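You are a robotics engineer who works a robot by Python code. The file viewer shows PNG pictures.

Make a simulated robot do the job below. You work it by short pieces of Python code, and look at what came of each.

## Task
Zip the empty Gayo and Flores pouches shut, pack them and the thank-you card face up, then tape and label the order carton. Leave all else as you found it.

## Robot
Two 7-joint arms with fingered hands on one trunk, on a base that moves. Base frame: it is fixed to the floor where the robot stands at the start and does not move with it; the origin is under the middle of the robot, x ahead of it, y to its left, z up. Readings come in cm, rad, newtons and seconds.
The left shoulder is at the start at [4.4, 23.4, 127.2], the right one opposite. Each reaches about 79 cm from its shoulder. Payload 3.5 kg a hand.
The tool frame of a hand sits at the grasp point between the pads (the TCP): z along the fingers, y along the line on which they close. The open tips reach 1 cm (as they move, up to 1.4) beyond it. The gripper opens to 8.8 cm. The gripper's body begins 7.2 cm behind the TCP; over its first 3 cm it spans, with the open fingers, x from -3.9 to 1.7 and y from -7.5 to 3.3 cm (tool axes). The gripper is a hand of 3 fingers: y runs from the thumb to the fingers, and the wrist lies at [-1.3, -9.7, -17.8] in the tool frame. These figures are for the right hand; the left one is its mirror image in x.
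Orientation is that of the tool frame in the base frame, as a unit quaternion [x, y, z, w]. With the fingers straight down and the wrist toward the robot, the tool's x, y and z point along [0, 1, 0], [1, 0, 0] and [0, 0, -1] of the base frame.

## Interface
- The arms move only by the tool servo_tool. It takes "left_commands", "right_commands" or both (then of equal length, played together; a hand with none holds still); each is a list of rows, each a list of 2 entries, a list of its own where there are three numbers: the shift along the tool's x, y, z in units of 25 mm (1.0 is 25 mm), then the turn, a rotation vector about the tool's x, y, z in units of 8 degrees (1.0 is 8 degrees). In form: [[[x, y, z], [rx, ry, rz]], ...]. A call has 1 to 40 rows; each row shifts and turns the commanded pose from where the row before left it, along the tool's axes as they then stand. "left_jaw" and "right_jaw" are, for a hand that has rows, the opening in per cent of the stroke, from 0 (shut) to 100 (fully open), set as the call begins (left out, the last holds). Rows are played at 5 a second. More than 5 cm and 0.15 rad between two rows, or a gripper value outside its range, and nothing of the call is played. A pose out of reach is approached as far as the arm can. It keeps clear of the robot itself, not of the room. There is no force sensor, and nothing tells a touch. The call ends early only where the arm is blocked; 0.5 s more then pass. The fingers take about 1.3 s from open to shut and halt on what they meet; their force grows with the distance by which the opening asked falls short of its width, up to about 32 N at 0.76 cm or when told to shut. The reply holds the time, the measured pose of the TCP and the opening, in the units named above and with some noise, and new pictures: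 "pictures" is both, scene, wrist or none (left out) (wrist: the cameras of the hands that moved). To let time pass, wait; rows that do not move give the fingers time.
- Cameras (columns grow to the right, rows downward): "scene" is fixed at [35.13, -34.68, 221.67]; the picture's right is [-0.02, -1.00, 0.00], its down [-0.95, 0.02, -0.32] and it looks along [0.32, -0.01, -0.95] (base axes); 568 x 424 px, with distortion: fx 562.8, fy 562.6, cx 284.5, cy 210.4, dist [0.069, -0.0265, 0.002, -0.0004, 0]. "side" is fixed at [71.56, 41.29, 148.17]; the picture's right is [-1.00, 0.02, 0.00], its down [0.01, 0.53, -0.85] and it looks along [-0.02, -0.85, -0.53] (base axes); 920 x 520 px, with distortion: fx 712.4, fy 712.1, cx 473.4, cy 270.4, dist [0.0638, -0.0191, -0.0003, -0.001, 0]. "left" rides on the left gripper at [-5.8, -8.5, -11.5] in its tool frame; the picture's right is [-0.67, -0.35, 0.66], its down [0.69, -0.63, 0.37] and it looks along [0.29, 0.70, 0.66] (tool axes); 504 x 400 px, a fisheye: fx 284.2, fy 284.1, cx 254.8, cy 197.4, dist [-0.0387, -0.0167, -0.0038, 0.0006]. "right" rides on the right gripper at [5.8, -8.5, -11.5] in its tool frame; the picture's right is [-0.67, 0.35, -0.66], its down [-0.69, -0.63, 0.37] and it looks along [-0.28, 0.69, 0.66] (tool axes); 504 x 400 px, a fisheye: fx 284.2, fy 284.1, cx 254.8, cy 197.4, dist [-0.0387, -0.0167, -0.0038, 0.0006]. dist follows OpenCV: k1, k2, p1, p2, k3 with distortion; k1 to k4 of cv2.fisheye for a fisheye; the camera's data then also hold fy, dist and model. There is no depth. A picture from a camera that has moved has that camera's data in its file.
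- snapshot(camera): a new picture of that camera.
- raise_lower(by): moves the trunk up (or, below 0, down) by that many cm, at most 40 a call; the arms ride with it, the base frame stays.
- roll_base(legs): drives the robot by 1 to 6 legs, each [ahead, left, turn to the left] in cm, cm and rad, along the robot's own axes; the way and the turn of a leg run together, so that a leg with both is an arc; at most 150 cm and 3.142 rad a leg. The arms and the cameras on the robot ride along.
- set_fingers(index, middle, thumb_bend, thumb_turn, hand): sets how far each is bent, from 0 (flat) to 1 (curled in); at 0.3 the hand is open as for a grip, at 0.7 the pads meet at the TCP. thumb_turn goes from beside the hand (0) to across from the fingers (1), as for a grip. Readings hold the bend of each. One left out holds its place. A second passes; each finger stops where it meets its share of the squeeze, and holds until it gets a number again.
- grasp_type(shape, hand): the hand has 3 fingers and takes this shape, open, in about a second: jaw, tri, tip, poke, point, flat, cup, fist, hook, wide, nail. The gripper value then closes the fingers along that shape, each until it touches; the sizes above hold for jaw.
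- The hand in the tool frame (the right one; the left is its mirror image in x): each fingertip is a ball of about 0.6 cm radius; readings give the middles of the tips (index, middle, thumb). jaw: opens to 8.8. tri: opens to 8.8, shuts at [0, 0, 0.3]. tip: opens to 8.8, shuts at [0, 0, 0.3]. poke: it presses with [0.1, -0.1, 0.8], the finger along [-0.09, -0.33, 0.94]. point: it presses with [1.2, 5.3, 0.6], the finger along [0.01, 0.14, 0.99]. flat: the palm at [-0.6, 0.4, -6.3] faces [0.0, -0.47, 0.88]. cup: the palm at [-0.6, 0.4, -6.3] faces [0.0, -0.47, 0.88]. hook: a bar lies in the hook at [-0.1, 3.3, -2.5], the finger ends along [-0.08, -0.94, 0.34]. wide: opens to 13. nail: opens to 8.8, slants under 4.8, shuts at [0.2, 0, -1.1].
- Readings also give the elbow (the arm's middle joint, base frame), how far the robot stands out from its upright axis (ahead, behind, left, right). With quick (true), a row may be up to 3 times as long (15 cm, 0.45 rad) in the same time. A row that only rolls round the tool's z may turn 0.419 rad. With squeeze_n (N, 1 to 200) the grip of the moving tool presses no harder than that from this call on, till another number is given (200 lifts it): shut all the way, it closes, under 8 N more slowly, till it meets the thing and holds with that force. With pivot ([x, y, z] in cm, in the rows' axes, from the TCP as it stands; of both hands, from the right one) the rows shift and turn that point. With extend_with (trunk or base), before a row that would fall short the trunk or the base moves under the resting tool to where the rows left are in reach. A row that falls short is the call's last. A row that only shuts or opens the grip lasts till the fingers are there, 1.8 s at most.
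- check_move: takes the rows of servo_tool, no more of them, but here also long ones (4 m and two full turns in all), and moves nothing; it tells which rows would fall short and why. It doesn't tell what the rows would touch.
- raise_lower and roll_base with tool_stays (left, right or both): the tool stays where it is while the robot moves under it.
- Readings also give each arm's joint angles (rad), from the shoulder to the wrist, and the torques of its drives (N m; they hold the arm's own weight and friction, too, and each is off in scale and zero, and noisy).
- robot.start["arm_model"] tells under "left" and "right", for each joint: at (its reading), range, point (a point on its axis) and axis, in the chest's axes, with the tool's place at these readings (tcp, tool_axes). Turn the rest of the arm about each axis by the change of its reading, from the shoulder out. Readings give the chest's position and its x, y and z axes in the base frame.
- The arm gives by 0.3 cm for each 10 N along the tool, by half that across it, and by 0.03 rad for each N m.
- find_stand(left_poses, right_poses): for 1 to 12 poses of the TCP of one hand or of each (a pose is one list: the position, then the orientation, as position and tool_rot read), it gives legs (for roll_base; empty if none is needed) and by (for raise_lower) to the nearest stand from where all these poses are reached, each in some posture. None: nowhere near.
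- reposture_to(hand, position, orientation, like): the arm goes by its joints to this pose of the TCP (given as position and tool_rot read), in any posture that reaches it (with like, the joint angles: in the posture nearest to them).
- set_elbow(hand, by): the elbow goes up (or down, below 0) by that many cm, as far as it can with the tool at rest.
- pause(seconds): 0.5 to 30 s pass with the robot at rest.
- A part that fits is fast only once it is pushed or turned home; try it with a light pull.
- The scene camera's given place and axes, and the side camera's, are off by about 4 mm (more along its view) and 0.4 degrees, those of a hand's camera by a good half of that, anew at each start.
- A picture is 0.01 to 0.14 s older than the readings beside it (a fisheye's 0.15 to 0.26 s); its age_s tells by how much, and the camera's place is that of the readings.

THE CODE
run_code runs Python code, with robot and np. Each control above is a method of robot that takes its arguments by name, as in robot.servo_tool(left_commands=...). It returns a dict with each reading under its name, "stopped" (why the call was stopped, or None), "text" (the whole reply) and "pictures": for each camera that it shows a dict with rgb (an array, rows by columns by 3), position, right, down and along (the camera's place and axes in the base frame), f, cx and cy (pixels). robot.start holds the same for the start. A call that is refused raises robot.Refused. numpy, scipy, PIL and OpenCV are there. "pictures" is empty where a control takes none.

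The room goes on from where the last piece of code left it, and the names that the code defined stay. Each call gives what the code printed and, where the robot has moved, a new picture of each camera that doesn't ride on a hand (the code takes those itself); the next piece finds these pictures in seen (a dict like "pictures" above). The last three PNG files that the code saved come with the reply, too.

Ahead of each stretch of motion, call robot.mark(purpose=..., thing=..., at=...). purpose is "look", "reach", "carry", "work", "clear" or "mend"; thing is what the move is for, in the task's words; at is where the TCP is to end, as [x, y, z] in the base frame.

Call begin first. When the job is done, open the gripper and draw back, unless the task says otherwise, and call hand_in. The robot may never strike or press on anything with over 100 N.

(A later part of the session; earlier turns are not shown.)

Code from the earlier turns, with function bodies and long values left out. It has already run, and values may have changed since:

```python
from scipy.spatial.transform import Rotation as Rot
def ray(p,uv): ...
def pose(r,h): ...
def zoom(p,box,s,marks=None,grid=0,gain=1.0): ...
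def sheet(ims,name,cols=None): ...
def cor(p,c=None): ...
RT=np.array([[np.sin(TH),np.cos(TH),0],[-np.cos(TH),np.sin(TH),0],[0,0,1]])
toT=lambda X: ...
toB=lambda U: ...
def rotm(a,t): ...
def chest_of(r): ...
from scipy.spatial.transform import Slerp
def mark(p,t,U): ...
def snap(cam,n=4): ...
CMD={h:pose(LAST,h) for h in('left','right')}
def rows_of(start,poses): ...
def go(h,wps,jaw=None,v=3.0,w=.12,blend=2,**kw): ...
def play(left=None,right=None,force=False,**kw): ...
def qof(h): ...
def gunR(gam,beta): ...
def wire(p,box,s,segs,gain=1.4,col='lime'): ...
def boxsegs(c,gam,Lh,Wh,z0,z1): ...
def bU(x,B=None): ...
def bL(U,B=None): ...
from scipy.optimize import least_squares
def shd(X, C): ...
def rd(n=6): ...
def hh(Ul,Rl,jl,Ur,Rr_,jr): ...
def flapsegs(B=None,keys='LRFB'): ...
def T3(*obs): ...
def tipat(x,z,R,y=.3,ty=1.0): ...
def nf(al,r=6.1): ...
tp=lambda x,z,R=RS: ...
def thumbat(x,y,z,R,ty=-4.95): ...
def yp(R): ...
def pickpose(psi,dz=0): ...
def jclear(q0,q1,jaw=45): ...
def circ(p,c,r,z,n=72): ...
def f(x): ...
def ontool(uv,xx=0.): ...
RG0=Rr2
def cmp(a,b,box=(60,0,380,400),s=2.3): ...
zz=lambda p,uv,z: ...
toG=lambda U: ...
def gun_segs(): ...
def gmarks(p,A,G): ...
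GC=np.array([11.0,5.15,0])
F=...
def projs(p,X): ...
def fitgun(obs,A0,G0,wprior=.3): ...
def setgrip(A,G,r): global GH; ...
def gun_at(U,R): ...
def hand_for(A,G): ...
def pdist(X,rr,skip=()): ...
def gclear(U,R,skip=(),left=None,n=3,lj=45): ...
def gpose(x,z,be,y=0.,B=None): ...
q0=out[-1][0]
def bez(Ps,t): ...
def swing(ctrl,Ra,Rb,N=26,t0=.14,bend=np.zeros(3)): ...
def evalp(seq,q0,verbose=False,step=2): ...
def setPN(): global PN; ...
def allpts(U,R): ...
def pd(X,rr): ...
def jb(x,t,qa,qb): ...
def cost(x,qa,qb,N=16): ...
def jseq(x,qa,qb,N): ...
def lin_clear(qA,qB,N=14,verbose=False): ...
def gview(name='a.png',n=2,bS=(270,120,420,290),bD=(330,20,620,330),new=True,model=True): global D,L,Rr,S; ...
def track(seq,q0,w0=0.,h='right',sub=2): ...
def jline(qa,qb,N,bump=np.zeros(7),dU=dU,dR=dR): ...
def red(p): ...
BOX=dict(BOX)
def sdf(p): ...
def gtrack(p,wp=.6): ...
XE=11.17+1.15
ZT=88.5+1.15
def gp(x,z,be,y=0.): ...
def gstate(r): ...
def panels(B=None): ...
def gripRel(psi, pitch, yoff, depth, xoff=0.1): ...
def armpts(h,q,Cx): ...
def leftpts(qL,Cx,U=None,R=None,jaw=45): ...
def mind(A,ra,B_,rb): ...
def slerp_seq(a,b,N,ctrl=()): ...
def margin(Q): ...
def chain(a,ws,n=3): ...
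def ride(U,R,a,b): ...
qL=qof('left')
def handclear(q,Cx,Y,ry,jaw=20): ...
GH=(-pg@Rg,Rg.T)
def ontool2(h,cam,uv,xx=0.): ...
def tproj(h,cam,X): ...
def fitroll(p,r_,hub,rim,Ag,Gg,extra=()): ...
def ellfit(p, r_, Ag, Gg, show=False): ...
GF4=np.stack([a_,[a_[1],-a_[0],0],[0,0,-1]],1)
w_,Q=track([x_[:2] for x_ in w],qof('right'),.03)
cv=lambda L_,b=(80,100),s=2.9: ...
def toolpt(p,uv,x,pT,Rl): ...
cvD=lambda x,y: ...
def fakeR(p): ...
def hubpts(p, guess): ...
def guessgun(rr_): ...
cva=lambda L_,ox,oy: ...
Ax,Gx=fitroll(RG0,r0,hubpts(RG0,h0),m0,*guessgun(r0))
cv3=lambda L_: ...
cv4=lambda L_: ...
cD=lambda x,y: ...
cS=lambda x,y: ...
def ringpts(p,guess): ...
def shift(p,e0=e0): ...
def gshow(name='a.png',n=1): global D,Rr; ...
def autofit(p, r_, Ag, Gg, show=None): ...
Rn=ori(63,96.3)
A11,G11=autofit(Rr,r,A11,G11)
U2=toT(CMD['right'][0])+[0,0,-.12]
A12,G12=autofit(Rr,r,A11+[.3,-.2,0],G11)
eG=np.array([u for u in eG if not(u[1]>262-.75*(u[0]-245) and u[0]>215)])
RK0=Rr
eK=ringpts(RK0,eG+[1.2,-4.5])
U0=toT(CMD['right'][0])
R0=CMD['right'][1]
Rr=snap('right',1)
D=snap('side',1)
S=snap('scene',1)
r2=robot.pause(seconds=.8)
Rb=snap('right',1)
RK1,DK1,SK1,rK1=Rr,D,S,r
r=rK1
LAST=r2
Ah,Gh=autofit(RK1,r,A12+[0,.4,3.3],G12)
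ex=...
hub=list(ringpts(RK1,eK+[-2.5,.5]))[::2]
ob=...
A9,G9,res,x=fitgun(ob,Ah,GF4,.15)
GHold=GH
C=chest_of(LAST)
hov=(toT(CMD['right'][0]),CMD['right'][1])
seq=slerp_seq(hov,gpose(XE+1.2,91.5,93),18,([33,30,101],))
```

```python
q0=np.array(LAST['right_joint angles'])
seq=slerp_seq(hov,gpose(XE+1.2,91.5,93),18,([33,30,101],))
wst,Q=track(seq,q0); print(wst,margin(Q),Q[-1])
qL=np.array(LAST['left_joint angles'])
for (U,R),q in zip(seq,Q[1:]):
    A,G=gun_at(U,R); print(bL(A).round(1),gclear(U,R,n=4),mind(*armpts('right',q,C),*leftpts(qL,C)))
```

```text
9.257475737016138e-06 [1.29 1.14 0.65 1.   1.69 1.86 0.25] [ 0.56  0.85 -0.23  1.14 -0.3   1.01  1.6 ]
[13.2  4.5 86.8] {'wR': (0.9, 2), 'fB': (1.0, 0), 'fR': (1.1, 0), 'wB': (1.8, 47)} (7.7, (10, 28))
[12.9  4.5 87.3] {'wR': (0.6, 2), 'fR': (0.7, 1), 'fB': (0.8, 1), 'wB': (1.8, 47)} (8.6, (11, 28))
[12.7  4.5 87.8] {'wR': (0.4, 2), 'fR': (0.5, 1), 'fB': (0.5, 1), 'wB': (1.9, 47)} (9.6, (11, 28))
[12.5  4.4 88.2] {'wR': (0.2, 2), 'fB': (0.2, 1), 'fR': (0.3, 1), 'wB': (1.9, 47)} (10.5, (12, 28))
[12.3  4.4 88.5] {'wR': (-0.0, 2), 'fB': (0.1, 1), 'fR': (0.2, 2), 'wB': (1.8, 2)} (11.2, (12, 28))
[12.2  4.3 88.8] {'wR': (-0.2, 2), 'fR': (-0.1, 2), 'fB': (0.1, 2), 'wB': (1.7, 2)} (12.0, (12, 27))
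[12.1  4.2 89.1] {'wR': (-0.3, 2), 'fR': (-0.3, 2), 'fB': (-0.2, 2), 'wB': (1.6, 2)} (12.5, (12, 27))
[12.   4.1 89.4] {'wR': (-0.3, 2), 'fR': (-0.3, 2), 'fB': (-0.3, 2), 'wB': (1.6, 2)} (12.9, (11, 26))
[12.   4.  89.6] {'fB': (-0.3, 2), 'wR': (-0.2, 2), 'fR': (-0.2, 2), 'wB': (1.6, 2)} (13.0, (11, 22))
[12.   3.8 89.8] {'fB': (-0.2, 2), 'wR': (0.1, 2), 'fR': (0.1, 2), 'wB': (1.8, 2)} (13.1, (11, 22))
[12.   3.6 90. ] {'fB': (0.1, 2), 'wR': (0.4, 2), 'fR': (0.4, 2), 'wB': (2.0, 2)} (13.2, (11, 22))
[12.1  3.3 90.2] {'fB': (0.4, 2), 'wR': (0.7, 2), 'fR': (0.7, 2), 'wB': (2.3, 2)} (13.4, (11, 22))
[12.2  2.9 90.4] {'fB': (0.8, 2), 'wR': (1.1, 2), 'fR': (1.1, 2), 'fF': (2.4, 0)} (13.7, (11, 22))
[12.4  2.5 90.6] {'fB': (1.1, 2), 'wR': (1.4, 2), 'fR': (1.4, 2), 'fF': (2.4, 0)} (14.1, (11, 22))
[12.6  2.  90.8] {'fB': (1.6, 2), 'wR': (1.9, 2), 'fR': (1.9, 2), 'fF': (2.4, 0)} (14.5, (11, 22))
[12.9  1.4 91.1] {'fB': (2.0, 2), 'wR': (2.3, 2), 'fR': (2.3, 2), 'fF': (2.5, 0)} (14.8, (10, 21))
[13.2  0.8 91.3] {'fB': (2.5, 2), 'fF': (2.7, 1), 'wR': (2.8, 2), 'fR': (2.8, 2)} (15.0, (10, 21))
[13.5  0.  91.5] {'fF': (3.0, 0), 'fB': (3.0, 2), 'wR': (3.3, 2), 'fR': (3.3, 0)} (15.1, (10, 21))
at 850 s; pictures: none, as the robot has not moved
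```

```python
A0_,G0_=gun_at(*hov); G1_,_=gunR(BOX['gam'],93); A1_=bU([XE+1.2,0,91.3],BOX)
def gseq(A0,G0,A1,G1,N,ctrl=(),ease=True):
    sl=Slerp([0,1],Rot.from_matrix([G0,G1])); o=[]
    for k in range(1,N+1):
        s=k/N; s=.5*s+.5*(3*s*s-2*s**3) if ease else s
        o.append(hand_for(bez([A0,*ctrl,A1],s),sl(s).as_matrix()))
    return o
seq=gseq(A0_,G0_,A1_,G1_,18,(bU([14.6,4.3,90.5],BOX),))
wst,Q=track(seq,q0); print(wst,margin(Q),Q[-1])
for (U,R),q in zip(seq,Q[1:]):
    A,G=gun_at(U,R); print(bL(A).round(1),gclear(U,R,n=3),gclear(U,R,n=20)['sign'],mind(*armpts('right',q,C),*leftpts(qL,C)))
ps=[(toB(U),R) for U,R in seq]
print(np.abs(np.array(rows_of(CMD['right'],ps))).reshape(-1,2,3).__pow__(2).sum(2).__pow__(.5).max(0)*[2.5,np.radians(8)])
```

```text
8.187784217431377e-06 [1.29 1.14 0.65 1.   1.69 1.85 0.25] [ 0.57  0.88 -0.28  1.13 -0.22  1.01  1.56]
[13.5  4.5 86.5] {'wR': (1.3, 2), 'fR': (1.4, 0), 'fB': (1.4, 0)} (2.6, 14) (7.2, (10, 28))
[13.6  4.4 86.8] {'wR': (1.3, 2), 'fR': (1.5, 0), 'fB': (1.5, 0)} (3.0, 14) (8.2, (10, 28))
[13.7  4.4 87.2] {'wR': (1.4, 2), 'fR': (1.5, 1), 'fB': (1.6, 0)} (3.4, 14) (9.2, (11, 28))
[13.8  4.3 87.6] {'wR': (1.5, 2), 'fR': (1.6, 1), 'fB': (1.6, 1)} (3.8, 14) (10.2, (11, 28))
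[13.9  4.2 88. ] {'wR': (1.6, 2), 'fR': (1.7, 1), 'fB': (1.7, 1)} (4.3, 14) (11.4, (11, 28))
[13.9  4.  88.5] {'wR': (1.6, 2), 'fR': (1.7, 2), 'fB': (1.7, 1)} (4.8, 14) (12.5, (11, 27))
[14.   3.8 88.9] {'wR': (1.7, 2), 'fR': (1.7, 2), 'fB': (1.8, 2)} (5.3, 14) (13.4, (11, 27))
[14.   3.6 89.3] {'wR': (1.7, 2), 'fR': (1.7, 2), 'fB': (1.7, 2)} (5.8, 14) (13.9, (11, 26))
[14.   3.3 89.6] {'fB': (1.7, 2), 'wR': (1.8, 2), 'fR': (1.8, 2)} (6.3, 14) (14.2, (10, 22))
[14.   2.9 90. ] {'fB': (1.8, 2), 'wR': (1.9, 2), 'fR': (1.9, 2)} (6.7, 14) (14.5, (11, 22))
[14.   2.6 90.3] {'fB': (2.0, 2), 'wR': (2.1, 2), 'fR': (2.1, 2)} (7.1, 14) (14.7, (11, 22))
[14.   2.2 90.5] {'fB': (2.1, 2), 'wR': (2.3, 2), 'fR': (2.3, 2)} (7.4, 14) (14.9, (10, 22))
[13.9  1.8 90.7] {'fB': (2.3, 2), 'wR': (2.5, 2), 'fR': (2.5, 2)} (7.6, 14) (15.2, (10, 22))
[13.8  1.4 90.9] {'fB': (2.4, 2), 'wR': (2.7, 2), 'fR': (2.7, 2)} (7.8, 14) (15.4, (10, 22))
[13.7  1.  91.1] {'fB': (2.6, 2), 'wR': (2.8, 2), 'fR': (2.8, 2)} (8.0, 14) (15.5, (10, 21))
[13.7  0.6 91.2] {'fB': (2.7, 2), 'fF': (2.9, 1), 'wR': (3.0, 2)} (8.1, 14) (15.5, (10, 21))
[13.6  0.3 91.2] {'fB': (2.8, 2), 'fF': (2.9, 1), 'wR': (3.1, 2)} (8.2, 14) (15.4, (10, 21))
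[13.5  0.  91.3] {'fF': (2.9, 0), 'fB': (2.9, 2), 'wR': (3.1, 0)} (8.2, 13) (15.3, (10, 21))
[1.7  0.11]
at 850 s; pictures: none, as the robot has not moved
```

```python
mark('carry','tape gun',seq[-1][0])
UL,RL_=toT(CMD['left'][0]),CMD['left'][1]
pl=[CMD['left']]*12+[(toB(UL+[0,0,-.5*k/4]),RL_) for k in (1,2,3,4)]
r=play(right=ps,left=pl); print(r['right_fingertips'])
Rr=snap('right',1); D=snap('side',2); S=snap('scene',2); L=snap('left',1)
RK2,DK2,SK2,rK2=Rr,D,S,r
print(shift(Rr,eK)); gview('d.png',new=False,bS=(280,90,430,250),bD=(300,40,560,330))
```

```text
t 855.0 stopped: None
  left tcp [48.91  9.32 89.46] z [ 0.  0. -1.] y [1.  0.1 0. ] w 3.92 bend [0.52, 0.52, 0.54, 1.0] 
     q [ 1.33 -0.02 -0.97  1.19  1.8  -1.45 -0.25] elb [ 19. -12. 104.]
  right tcp [ 49.09  34.12 101.7 ] z [-1.   -0.05 -0.05] y [-0.07  0.65  0.76] w 10.9 bend [0.27, 0.25, 0.0, 1.0] 
     q [ 0.57  0.89 -0.29  1.16 -0.2   0.99  1.55] elb [78.  3. 98.]
   off left [ 0.03 -0.01  0.36] [-0.02  0.78  0.07]
   off right [-0.11 -0.12  0.05] [ 0.01 -0.24 -0.17]
[[0.4, 5.64, -0.47], [-1.01, 5.68, -0.12], [0.12, -5.86, -0.28]]
[-5.54  3.12  0.2 ]
at 856 s; pictures: scene, side, d.png
```

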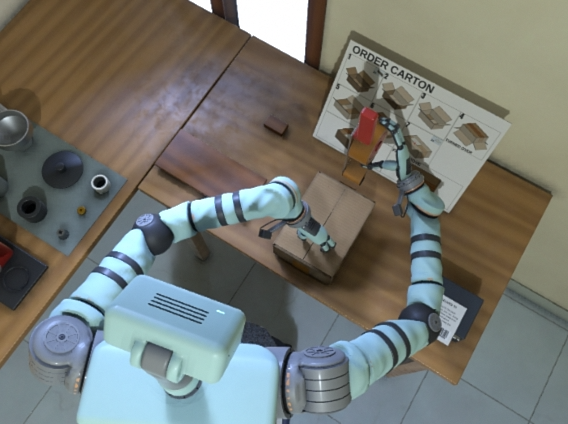

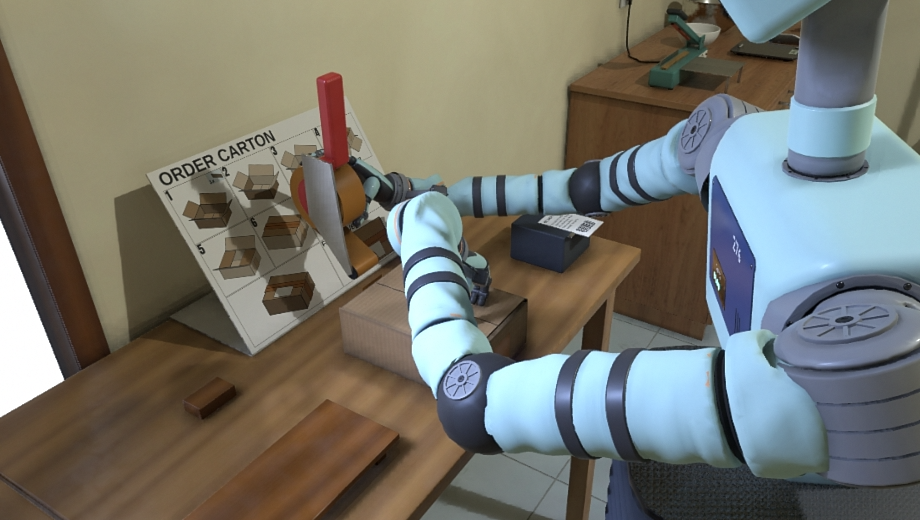

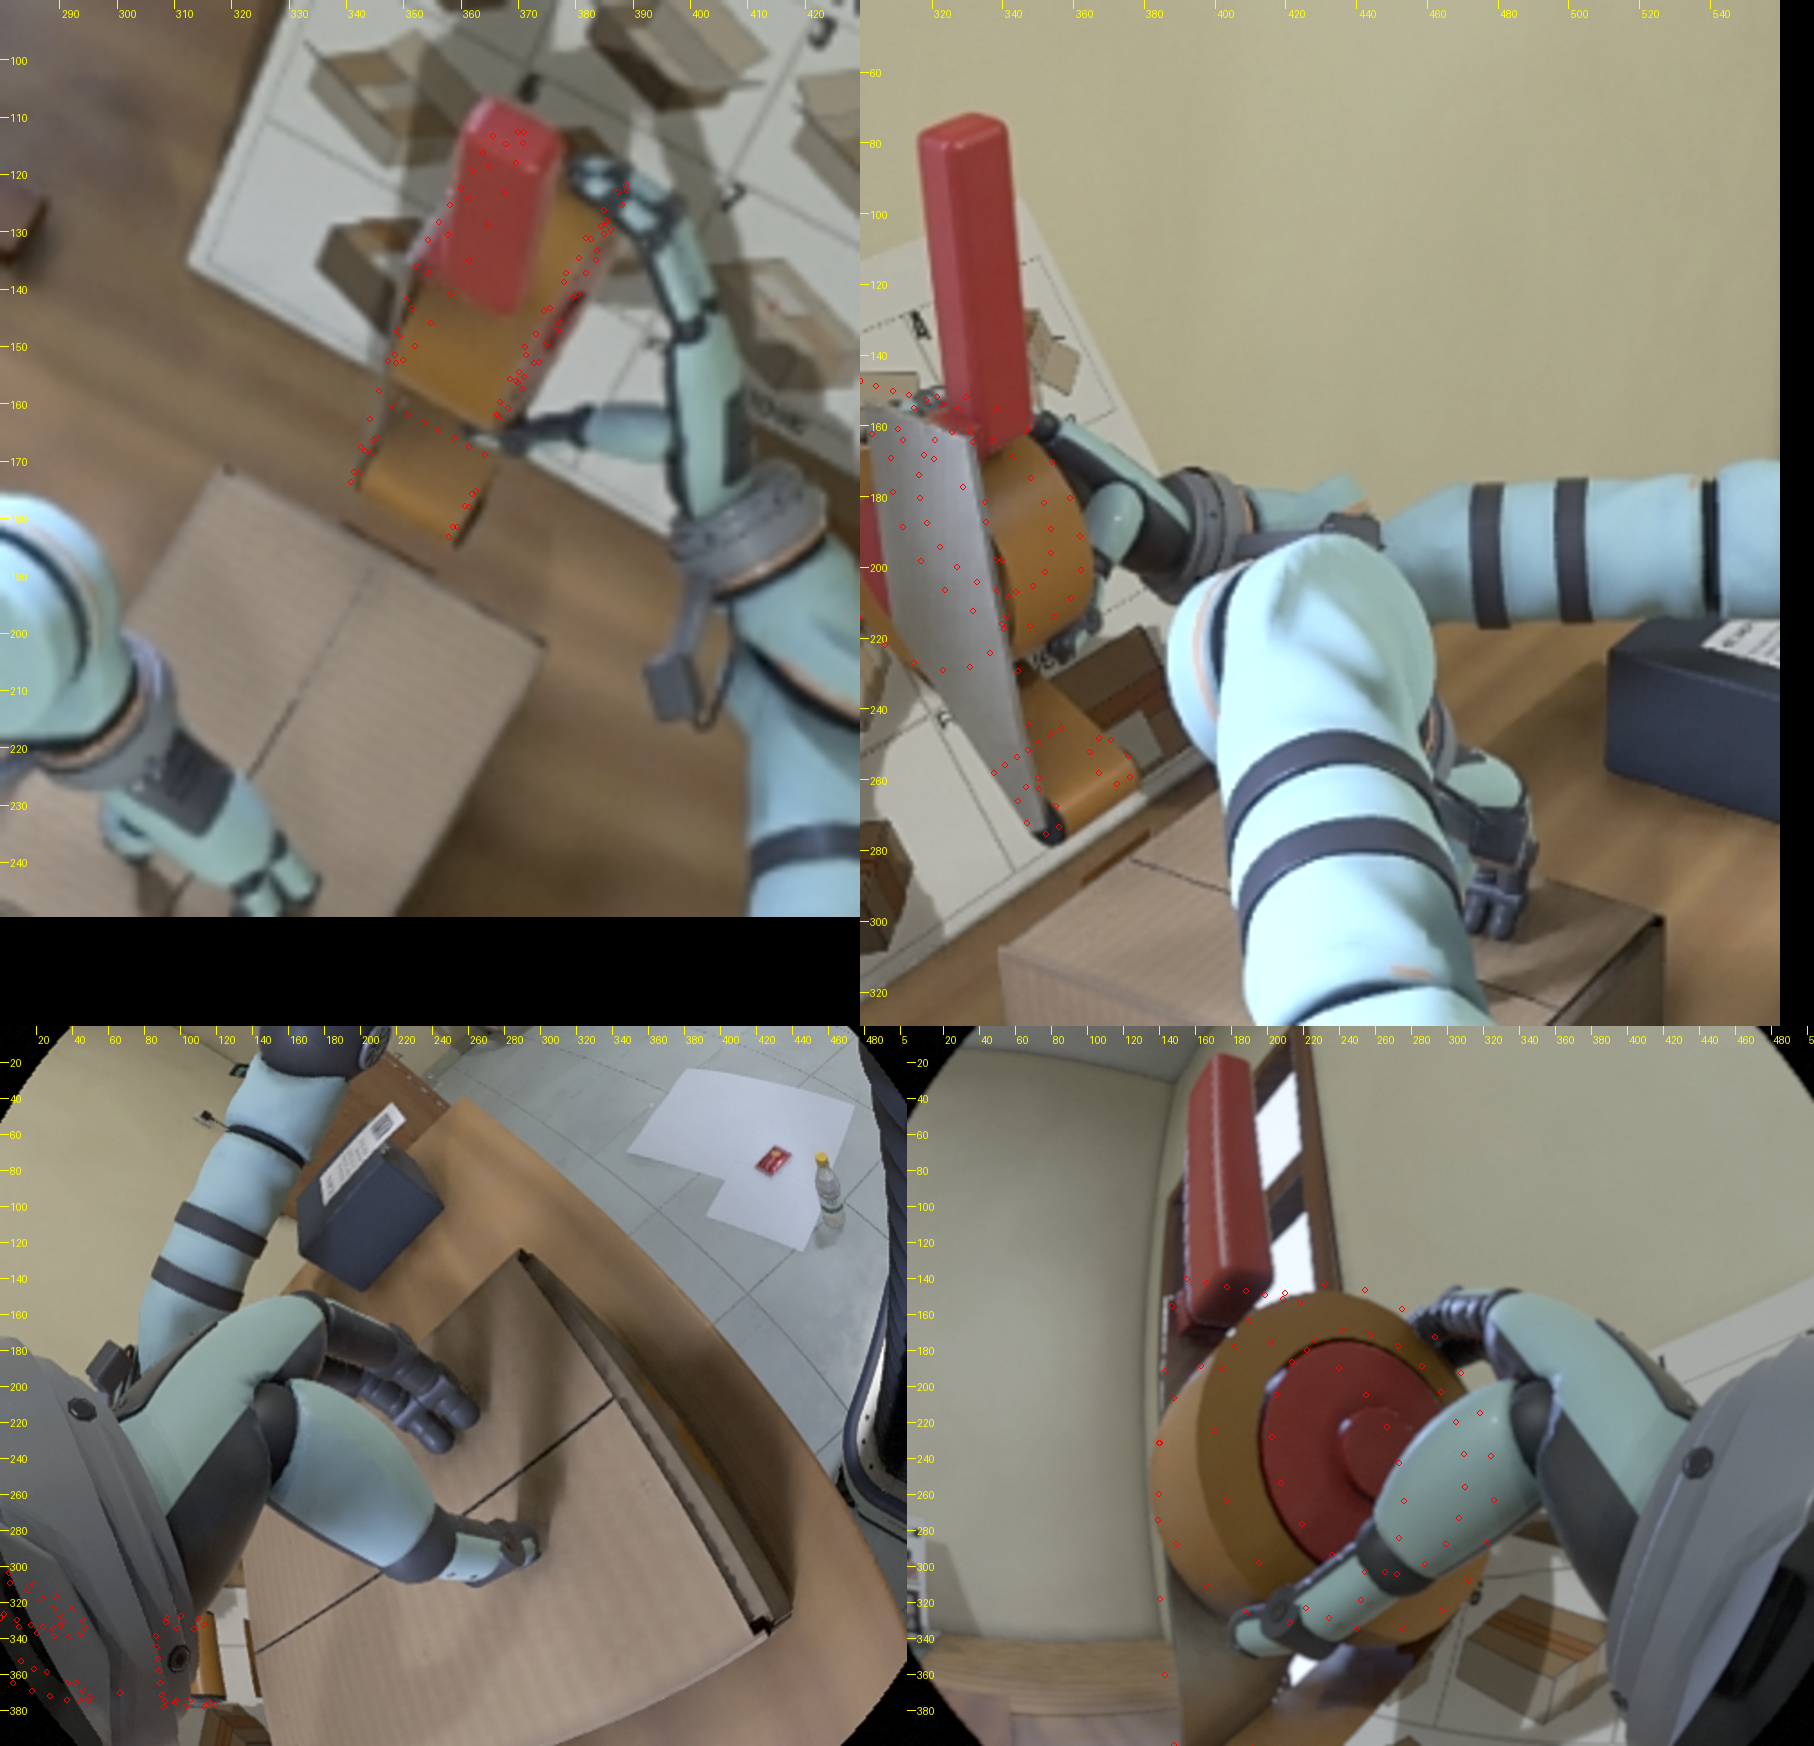

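```python
p_,R_=pose(r,'right'); Am,Gm=gun_at(toT(p_),R_); print(bL(Am))
autofit(Rr,r,Am,Gm)
B=BOX; sg=boxsegs(B['c'],B['gam'],B['L'],B['W'],79.85,88.1)+flapsegs(keys='LRFB')
sheet([zoom(D,(325,225,405,305),11.5,grid=5,gain=1.4),zoom(S,(310,150,385,225),12,grid=5,gain=1.3),zoom(L,(80,310,170,400),9,grid=5,gain=1.4),wire(D,(325,225,405,325),8.3,sg,1.3)],'a.png',2)
```

```text
[13.41  0.08 91.35]
face centre [-0.12 -0.06 -1.49] axis [0.02 0.06 1.  ] rim at thumb [-0.11 -5.35 -1.19] at fingers [-0.12  5.23 -1.79] rms 1.38
at 856 s; pictures: a.png
```

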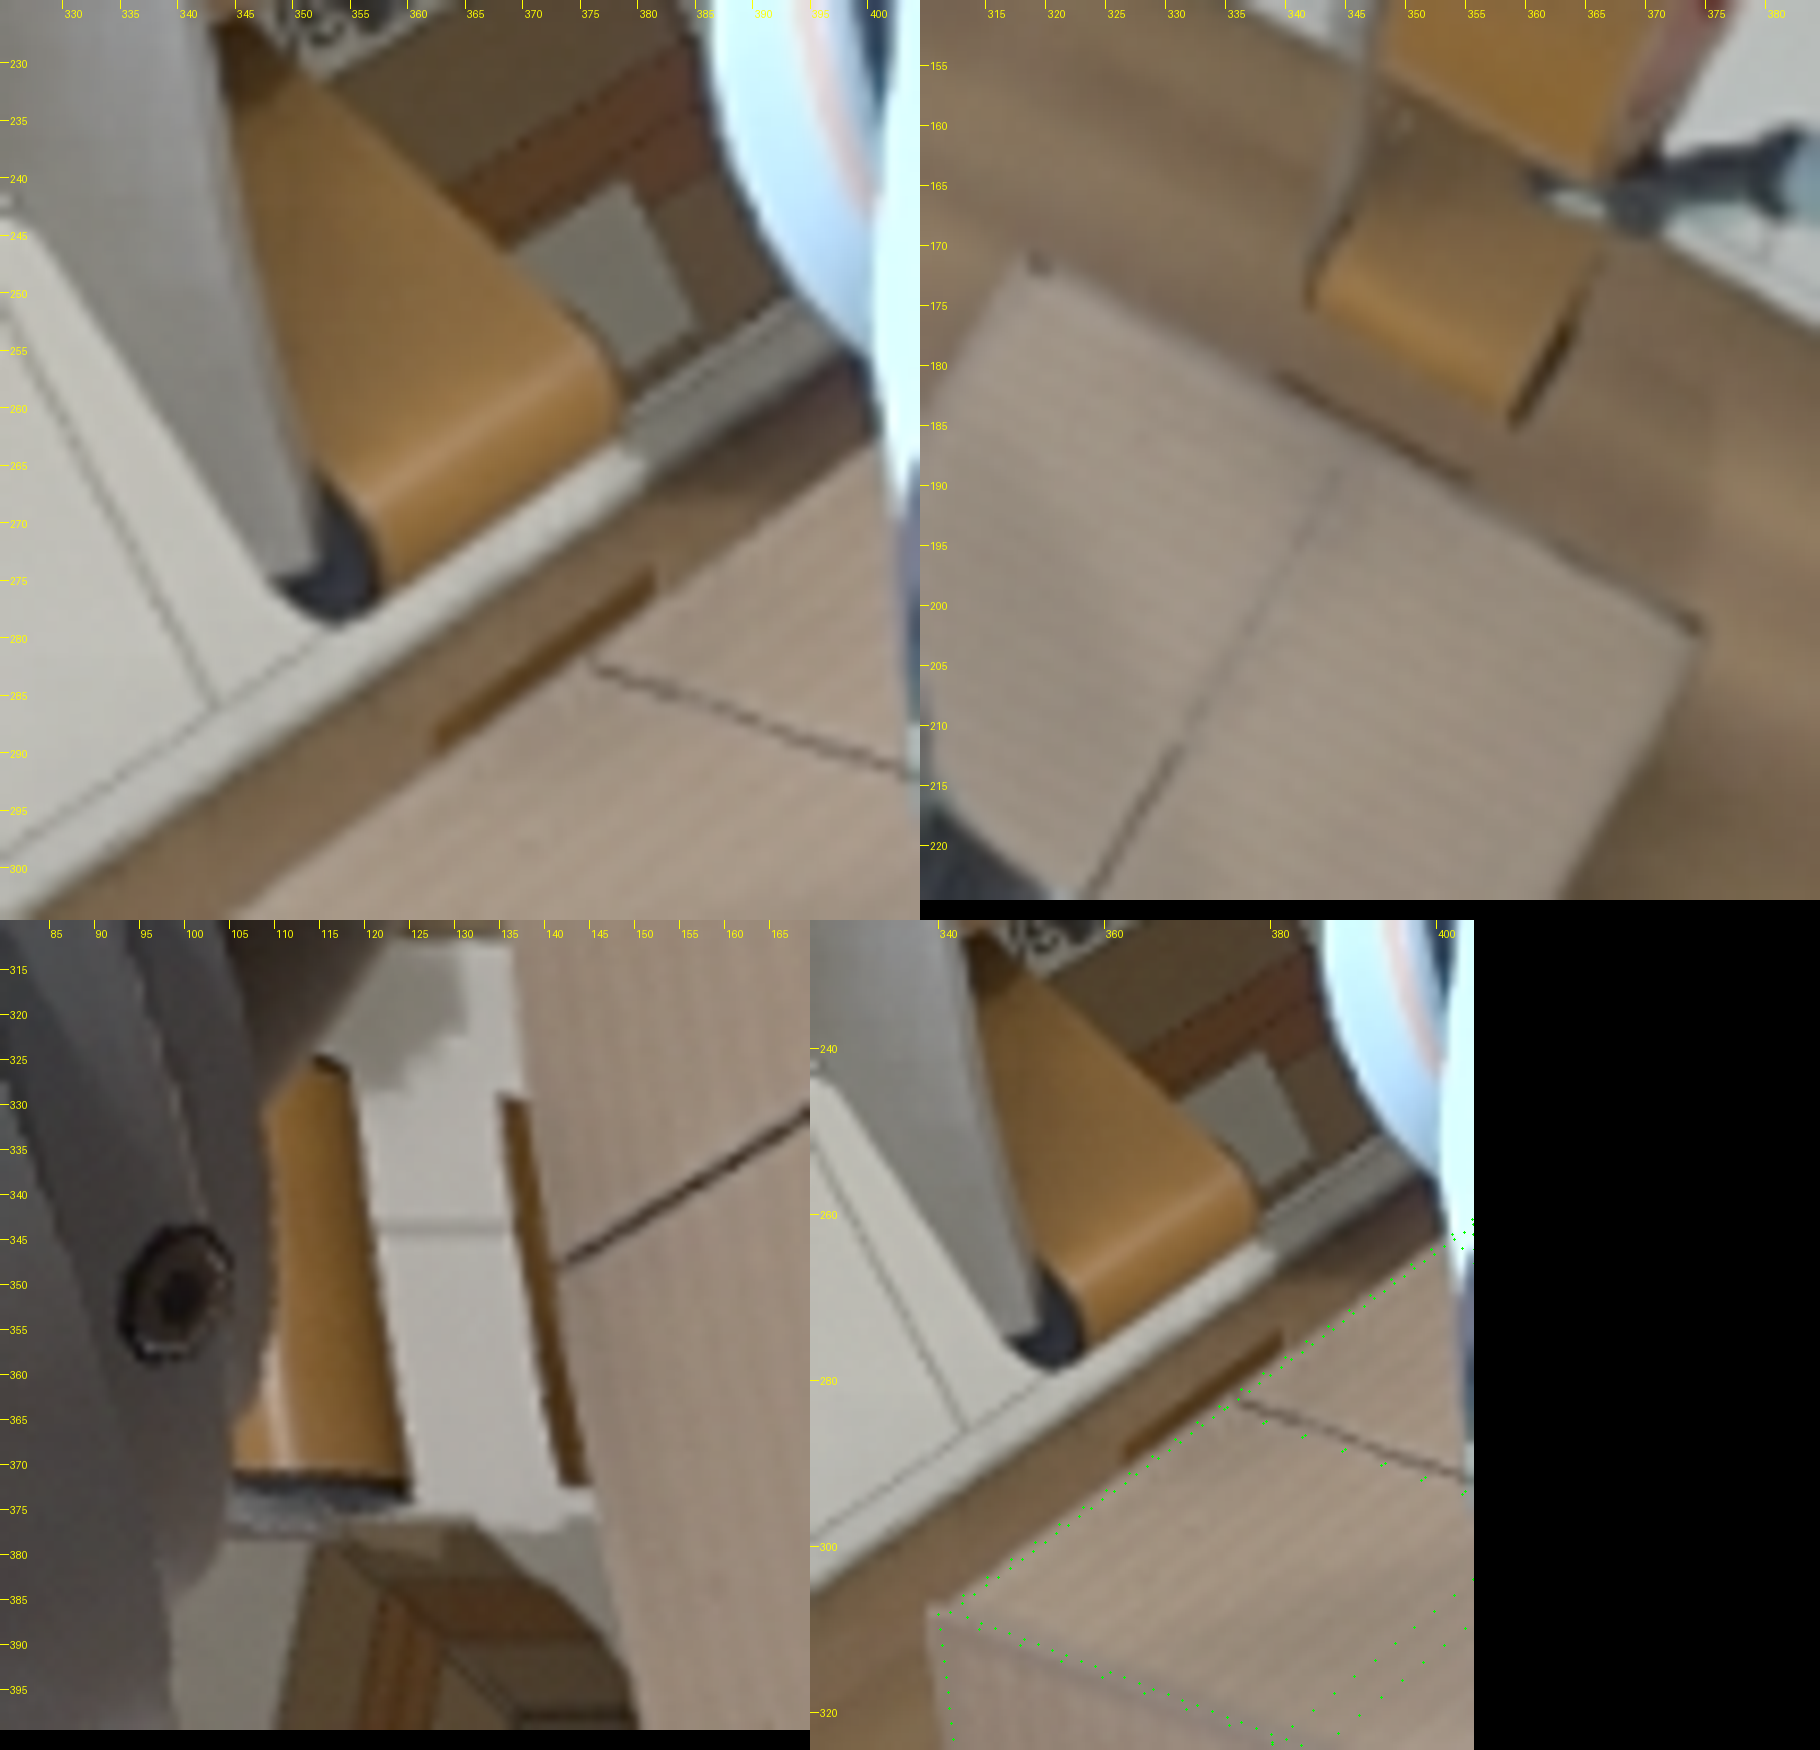

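```python
cd=lambda x,y:(325+(x+.5)/11.5-.5,225+(y+.5)/11.5-.5); cs=lambda x,y:(310+(x-920+.5)/12-.5,150+(y+.5)/12-.5); cl=lambda x,y:(80+(x+.5)/9-.5,310+(y-920+.5)/9-.5)
def rayL(p,uv):
    a=bL(zz(cor(p),uv,60.)); o=bL(toT(cor(p)['position'])); d=a-o; return o,d/np.linalg.norm(d)
try:
    print(rayL(D,cd(590,662)))
except Exception as e: print(e)
print(zz(cor(D),cd(590,662),88.5),bL(zz(cor(D),cd(590,662),88.5)),bL(zz(cor(S),cs(1338,468),88.5)),bL(zz(cor(L),cl(556,1268),88.5)))
```

```text
(array([-50.98,  71.73, 148.41]), array([ 0.55, -0.64, -0.53]))
[48.22 26.38 88.5 ] [10.88  0.09 88.5 ] [ 9.19 -1.54 88.5 ] [10.38  0.08 88.5 ]
at 856 s; pictures: none, as the robot has not moved
```

```python
def rayL(p,uv):
    q=cor(p); d=ray(q,np.array(uv,float))@RT; o=toT(q['position']); a=bL(o+d*50); o=bL(o); d=a-o; return o,d/np.linalg.norm(d)
print('seam end',bL(zz(D,cd(590,662),88.5)),bL(zz(S,cs(1338,468),88.5)),bL(zz(L,cl(556,1268),88.5)))
print('far-left corner',bL(zz(S,cs(1022,255),88.3)),bL(zz(D,(339,307),88.3)),'far-right',bL(zz(S,cs(1705,630),88.3)))
print('stub L',T3((D,cd(431,738)),(S,cs(1278,372)),(L,cl(562,1484))),'R',T3((D,cd(652,568)),(S,cs(1474,474)),(L,cl(498,1094))))
def fitroller(sil,ends,x0,r_=1.17):
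    def f(x):
        ax=np.array([x[3],1,x[4]]); ax/=np.linalg.norm(ax); o=[]
        for p,uv,w in sil:
            a,d=rayL(p,uv); n=np.cross(d,ax); n/=np.linalg.norm(n); o.append(w*(abs((a-x[:3])@n)-r_))
        for p,uv,yy,w in ends:
            a,d=rayL(p,uv); M=np.stack([ax,-d],1); t=np.linalg.lstsq(M,a-x[:3],rcond=None)[0]; o.append(w*(t[0]-yy))
        return np.array(o)
    s=least_squares(f,np.r_[x0,0,0]); print('roller',s.x[:3].round(2),'axis slope x,z (deg)',np.degrees(s.x[3:]).round(1),s.fun.round(2)); return s.x
xr=fitroller([(D,cd(385,597),1),(D,cd(500,520),1),(D,cd(612,445),1),(S,cs(1315,310),1),(S,cs(1410,368),1),(S,cs(1510,430),1),(L,cl(351,1077),1),(L,cl(383,1285),1),(L,cl(413,1496),1)],
 [(S,cs(1308,303),2.5,.5),(S,cs(1518,432),-2.5,.5),(L,cl(349,1068),-2.5,.7),(L,cl(413,1500),2.5,.7),(D,cd(345,627),2.5,.5)],bL(Am))
print(Gm.T@np.array([bU([0,1,0],BOX)-bU([0,0,0],BOX)]).T)
```

```text
seam end [10.67  0.1  88.5 ] [10.27  0.06 88.5 ] [10.48 -0.14 88.5 ]
far-left corner [11.12  8.21 88.3 ] [11.29  8.06 88.3 ] far-right [11.13 -8.25 88.3 ]
stub L (array([11.7,  2.2, 88.2]), [0.6, 0.2, 1.3]) R (array([11.6, -2.5, 88.3]), [0.2, 0.3, 1.0])
roller [13.45 -0.41 90.59] axis slope x,z (deg) [ 6.  -4.1] [-0.02 -0.01  0.    0.06  0.01 -0.04 -0.    0.04 -0.05  0.05 -0.06 -0.11  0.03  0.12]
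[[ 0.]
 [-0.]
 [ 1.]]
at 856 s; pictures: none, as the robot has not moved
```

```python
he,e=T3((D,(328.8,76.7)),(S,(369.5,112.3))); print('handle end',he,e)
def gunfrom(xr,he):
    c=np.array([xr[3],1,xr[4]]); c/=np.linalg.norm(c); d=he-xr[:3]; print('len',np.linalg.norm(d).round(2),'c-part',(d@c).round(2))
    a=d/np.linalg.norm(d); c2=c-a*(a@c); c2/=np.linalg.norm(c2); b=np.cross(c2,a); G=np.stack([a,b,c2],1)@rotm([0,0,1],-np.arctan2(.55,29.3))
    M=np.stack([bU(e_,BOX)-bU([0,0,0],BOX) for e_ in np.eye(3)],1); return bU(xr[:3],BOX),M@G
An,Gn=gunfrom(xr,he); print(np.degrees(Rot.from_matrix(Gm.T@Gn).as_rotvec()).round(1),'(about a,b,c)')
GH1=GH; setgrip(An,Gn,r); print(GH,'face centre',GH[0]+GH[1]@(GC+[0,0,-2.35]))
gview('d.png',new=False,bS=(280,90,430,250),bD=(280,40,500,330))
```

```text
handle end [ 15.2   0.7 120. ] [0.3, 0.2]
len 29.48 c-part -0.81
[-6.  -2.  -0.8] (about a,b,c)
(array([ -3.27, -11.75,   1.16]), array([[ 0.62, -0.78, -0.1 ],
       [ 0.79,  0.61,  0.09],
       [-0.01, -0.14,  0.99]])) face centre [-0.26 -0.17 -1.99]
at 856 s; pictures: d.png
```

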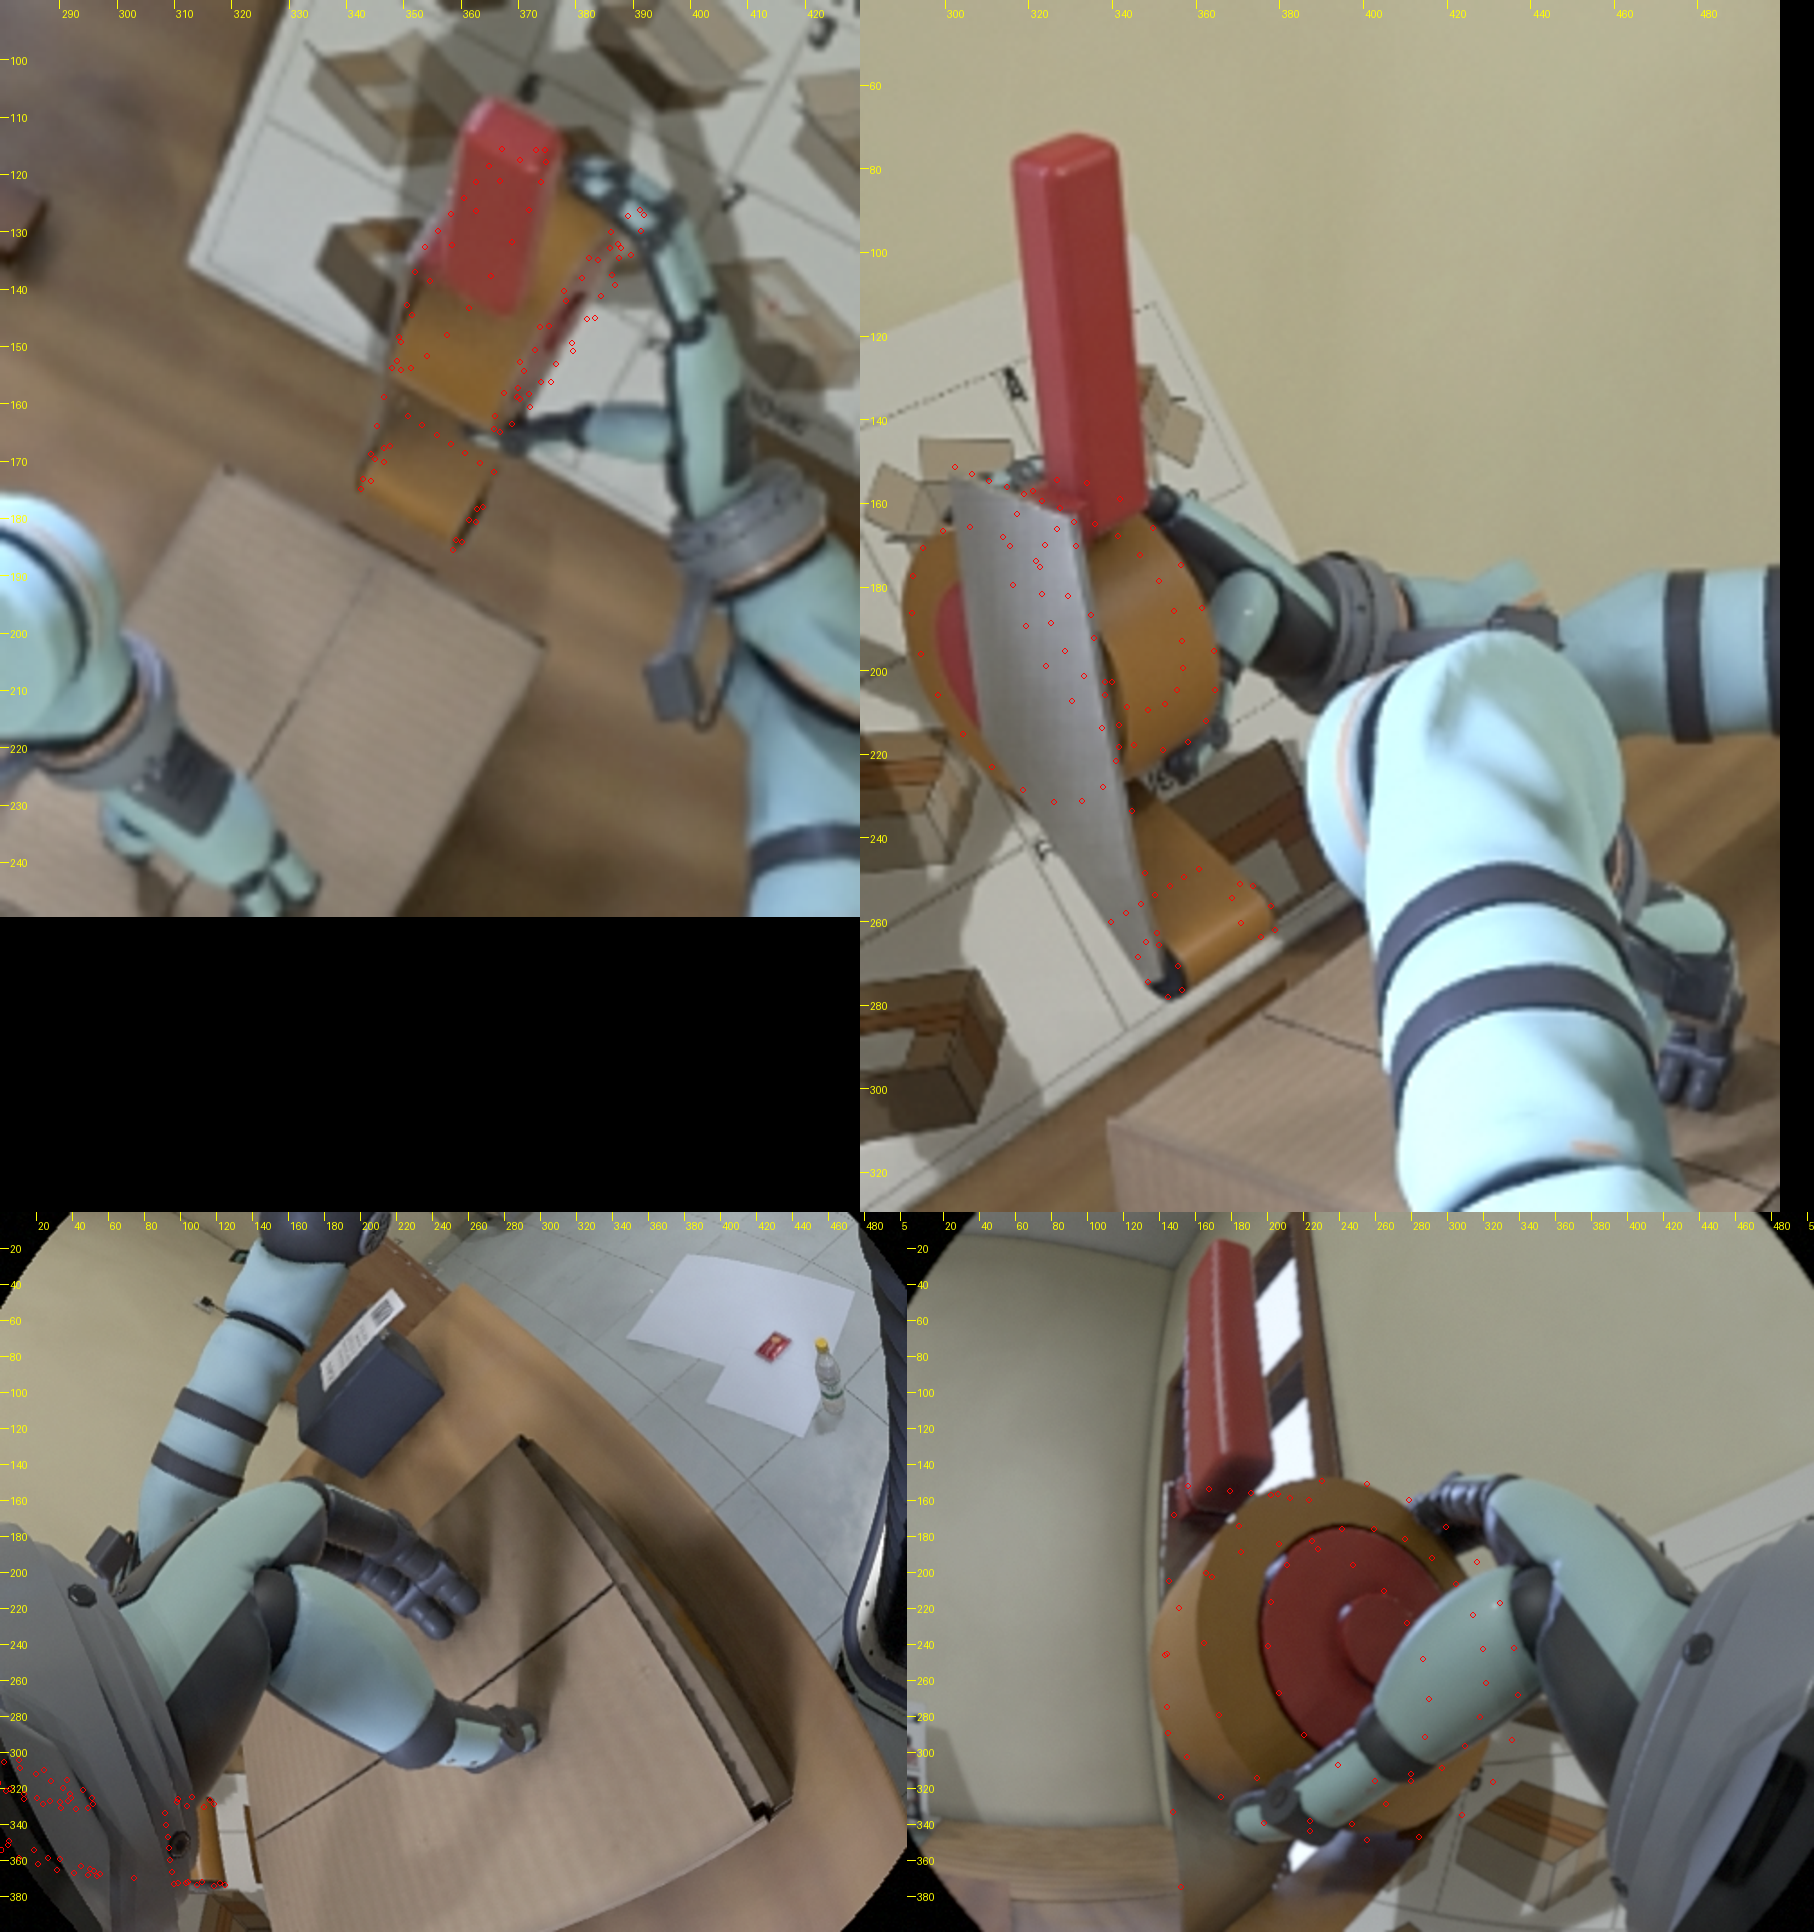

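```python
def fitroller2(sil,ends,x0,sl=(0,0),r_=1.17,ws=12):
    def f(x):
        ax=np.array([x[3],1,x[4]]); ax/=np.linalg.norm(ax); o=[]
        for p,uv,w in sil:
            a,d=rayL(p,uv); n=np.cross(d,ax); n/=np.linalg.norm(n); o.append(w*(abs((a-x[:3])@n)-r_))
        for p,uv,yy,w in ends:
            a,d=rayL(p,uv); M=np.stack([ax,-d],1); t=np.linalg.lstsq(M,a-x[:3],rcond=None)[0]; o.append(w*(t[0]-yy))
        return np.r_[o,ws*(x[3:]-np.radians(sl))]
    s=least_squares(f,np.r_[x0,0,0]); print('roller',s.x[:3].round(2),'axis slope x,z (deg)',np.degrees(s.x[3:]).round(1),s.fun.round(2)); return s.x
xr=fitroller2([(D,cd(385,597),1),(D,cd(500,520),1),(D,cd(612,445),1),(S,cs(1315,310),1),(S,cs(1410,368),1),(S,cs(1510,430),1),(L,cl(351,1077),1),(L,cl(383,1285),1),(L,cl(413,1496),1)],
 [(S,cs(1308,303),2.5,.5),(S,cs(1518,432),-2.5,.5),(L,cl(349,1068),-2.5,.7),(L,cl(413,1500),2.5,.7),(D,cd(345,627),2.5,.5)],bL(Am),(1,-2))
An,Gn=gunfrom(xr,he); print(np.degrees(Rot.from_matrix(Gm.T@Gn).as_rotvec()).round(1),'(about a,b,c)')
setgrip(An,Gn,r); print(GH,'face centre',GH[0]+GH[1]@(GC+[0,0,-2.35]))
ORg=toT(p_)-toT(CMD['right'][0]); ROFF=np.degrees(Rot.from_matrix(R_@CMD['right'][1].T).as_rotvec())@RT; print(ORg,ROFF)
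gview('d.png',new=False,bS=(280,90,430,250),bD=(280,40,500,330))
for x,z,be in [(XE+.8,84,92),(XE-.5,84,92),(XE-.6,89.9,94),(9,ZT-.35,98),(3,ZT-.35,92)]:
    U,R=gpose(x,z,be); print((x,z,be),gclear(U,R,n=4,skip=('fL','fR','fB','fF','wL','wR')))
```

```text
roller [13.46 -0.38 90.58] axis slope x,z (deg) [ 1.4 -1.9] [-0.08 -0.01  0.06 -0.08  0.01  0.11 -0.02  0.03 -0.05  0.06 -0.03 -0.18  0.02  0.2   0.08  0.02]
len 29.49 c-part 0.15
[-1.3 -1.9 -0.7] (about a,b,c)
(array([ -3.29, -11.75,   1.19]), array([[ 0.62, -0.79, -0.04],
       [ 0.79,  0.62,  0.05],
       [-0.01, -0.06,  1.  ]])) face centre [-0.46 -0.03 -1.58]
[-0.11 -0.12  0.05] [ 0.01 -0.24 -0.17]
(13.120000000000001, 84, 92) {'table': (2.4, 62), 'wF': (4.5, 60), 'sign': (5.1, 13), 'wB': (5.3, 2)}
(11.82, 84, 92) {'table': (2.4, 62), 'wF': (3.6, 60), 'wB': (5.0, 2), 'sign': (6.2, 13)}
(11.72, 89.9, 94) {'wB': (5.2, 2), 'wF': (5.4, 0), 'table': (8.2, 62), 'sign': (8.8, 13)}
(9, 89.30000000000001, 98) {'wB': (5.1, 2), 'wF': (5.3, 0), 'table': (7.6, 62), 'disp': (9.1, 62)}
(3, 89.30000000000001, 92) {'left': (5.0, (28, 13)), 'wB': (5.1, 2), 'wF': (5.3, 0), 'disp': (7.4, 62)}
at 856 s; pictures: d.png
```

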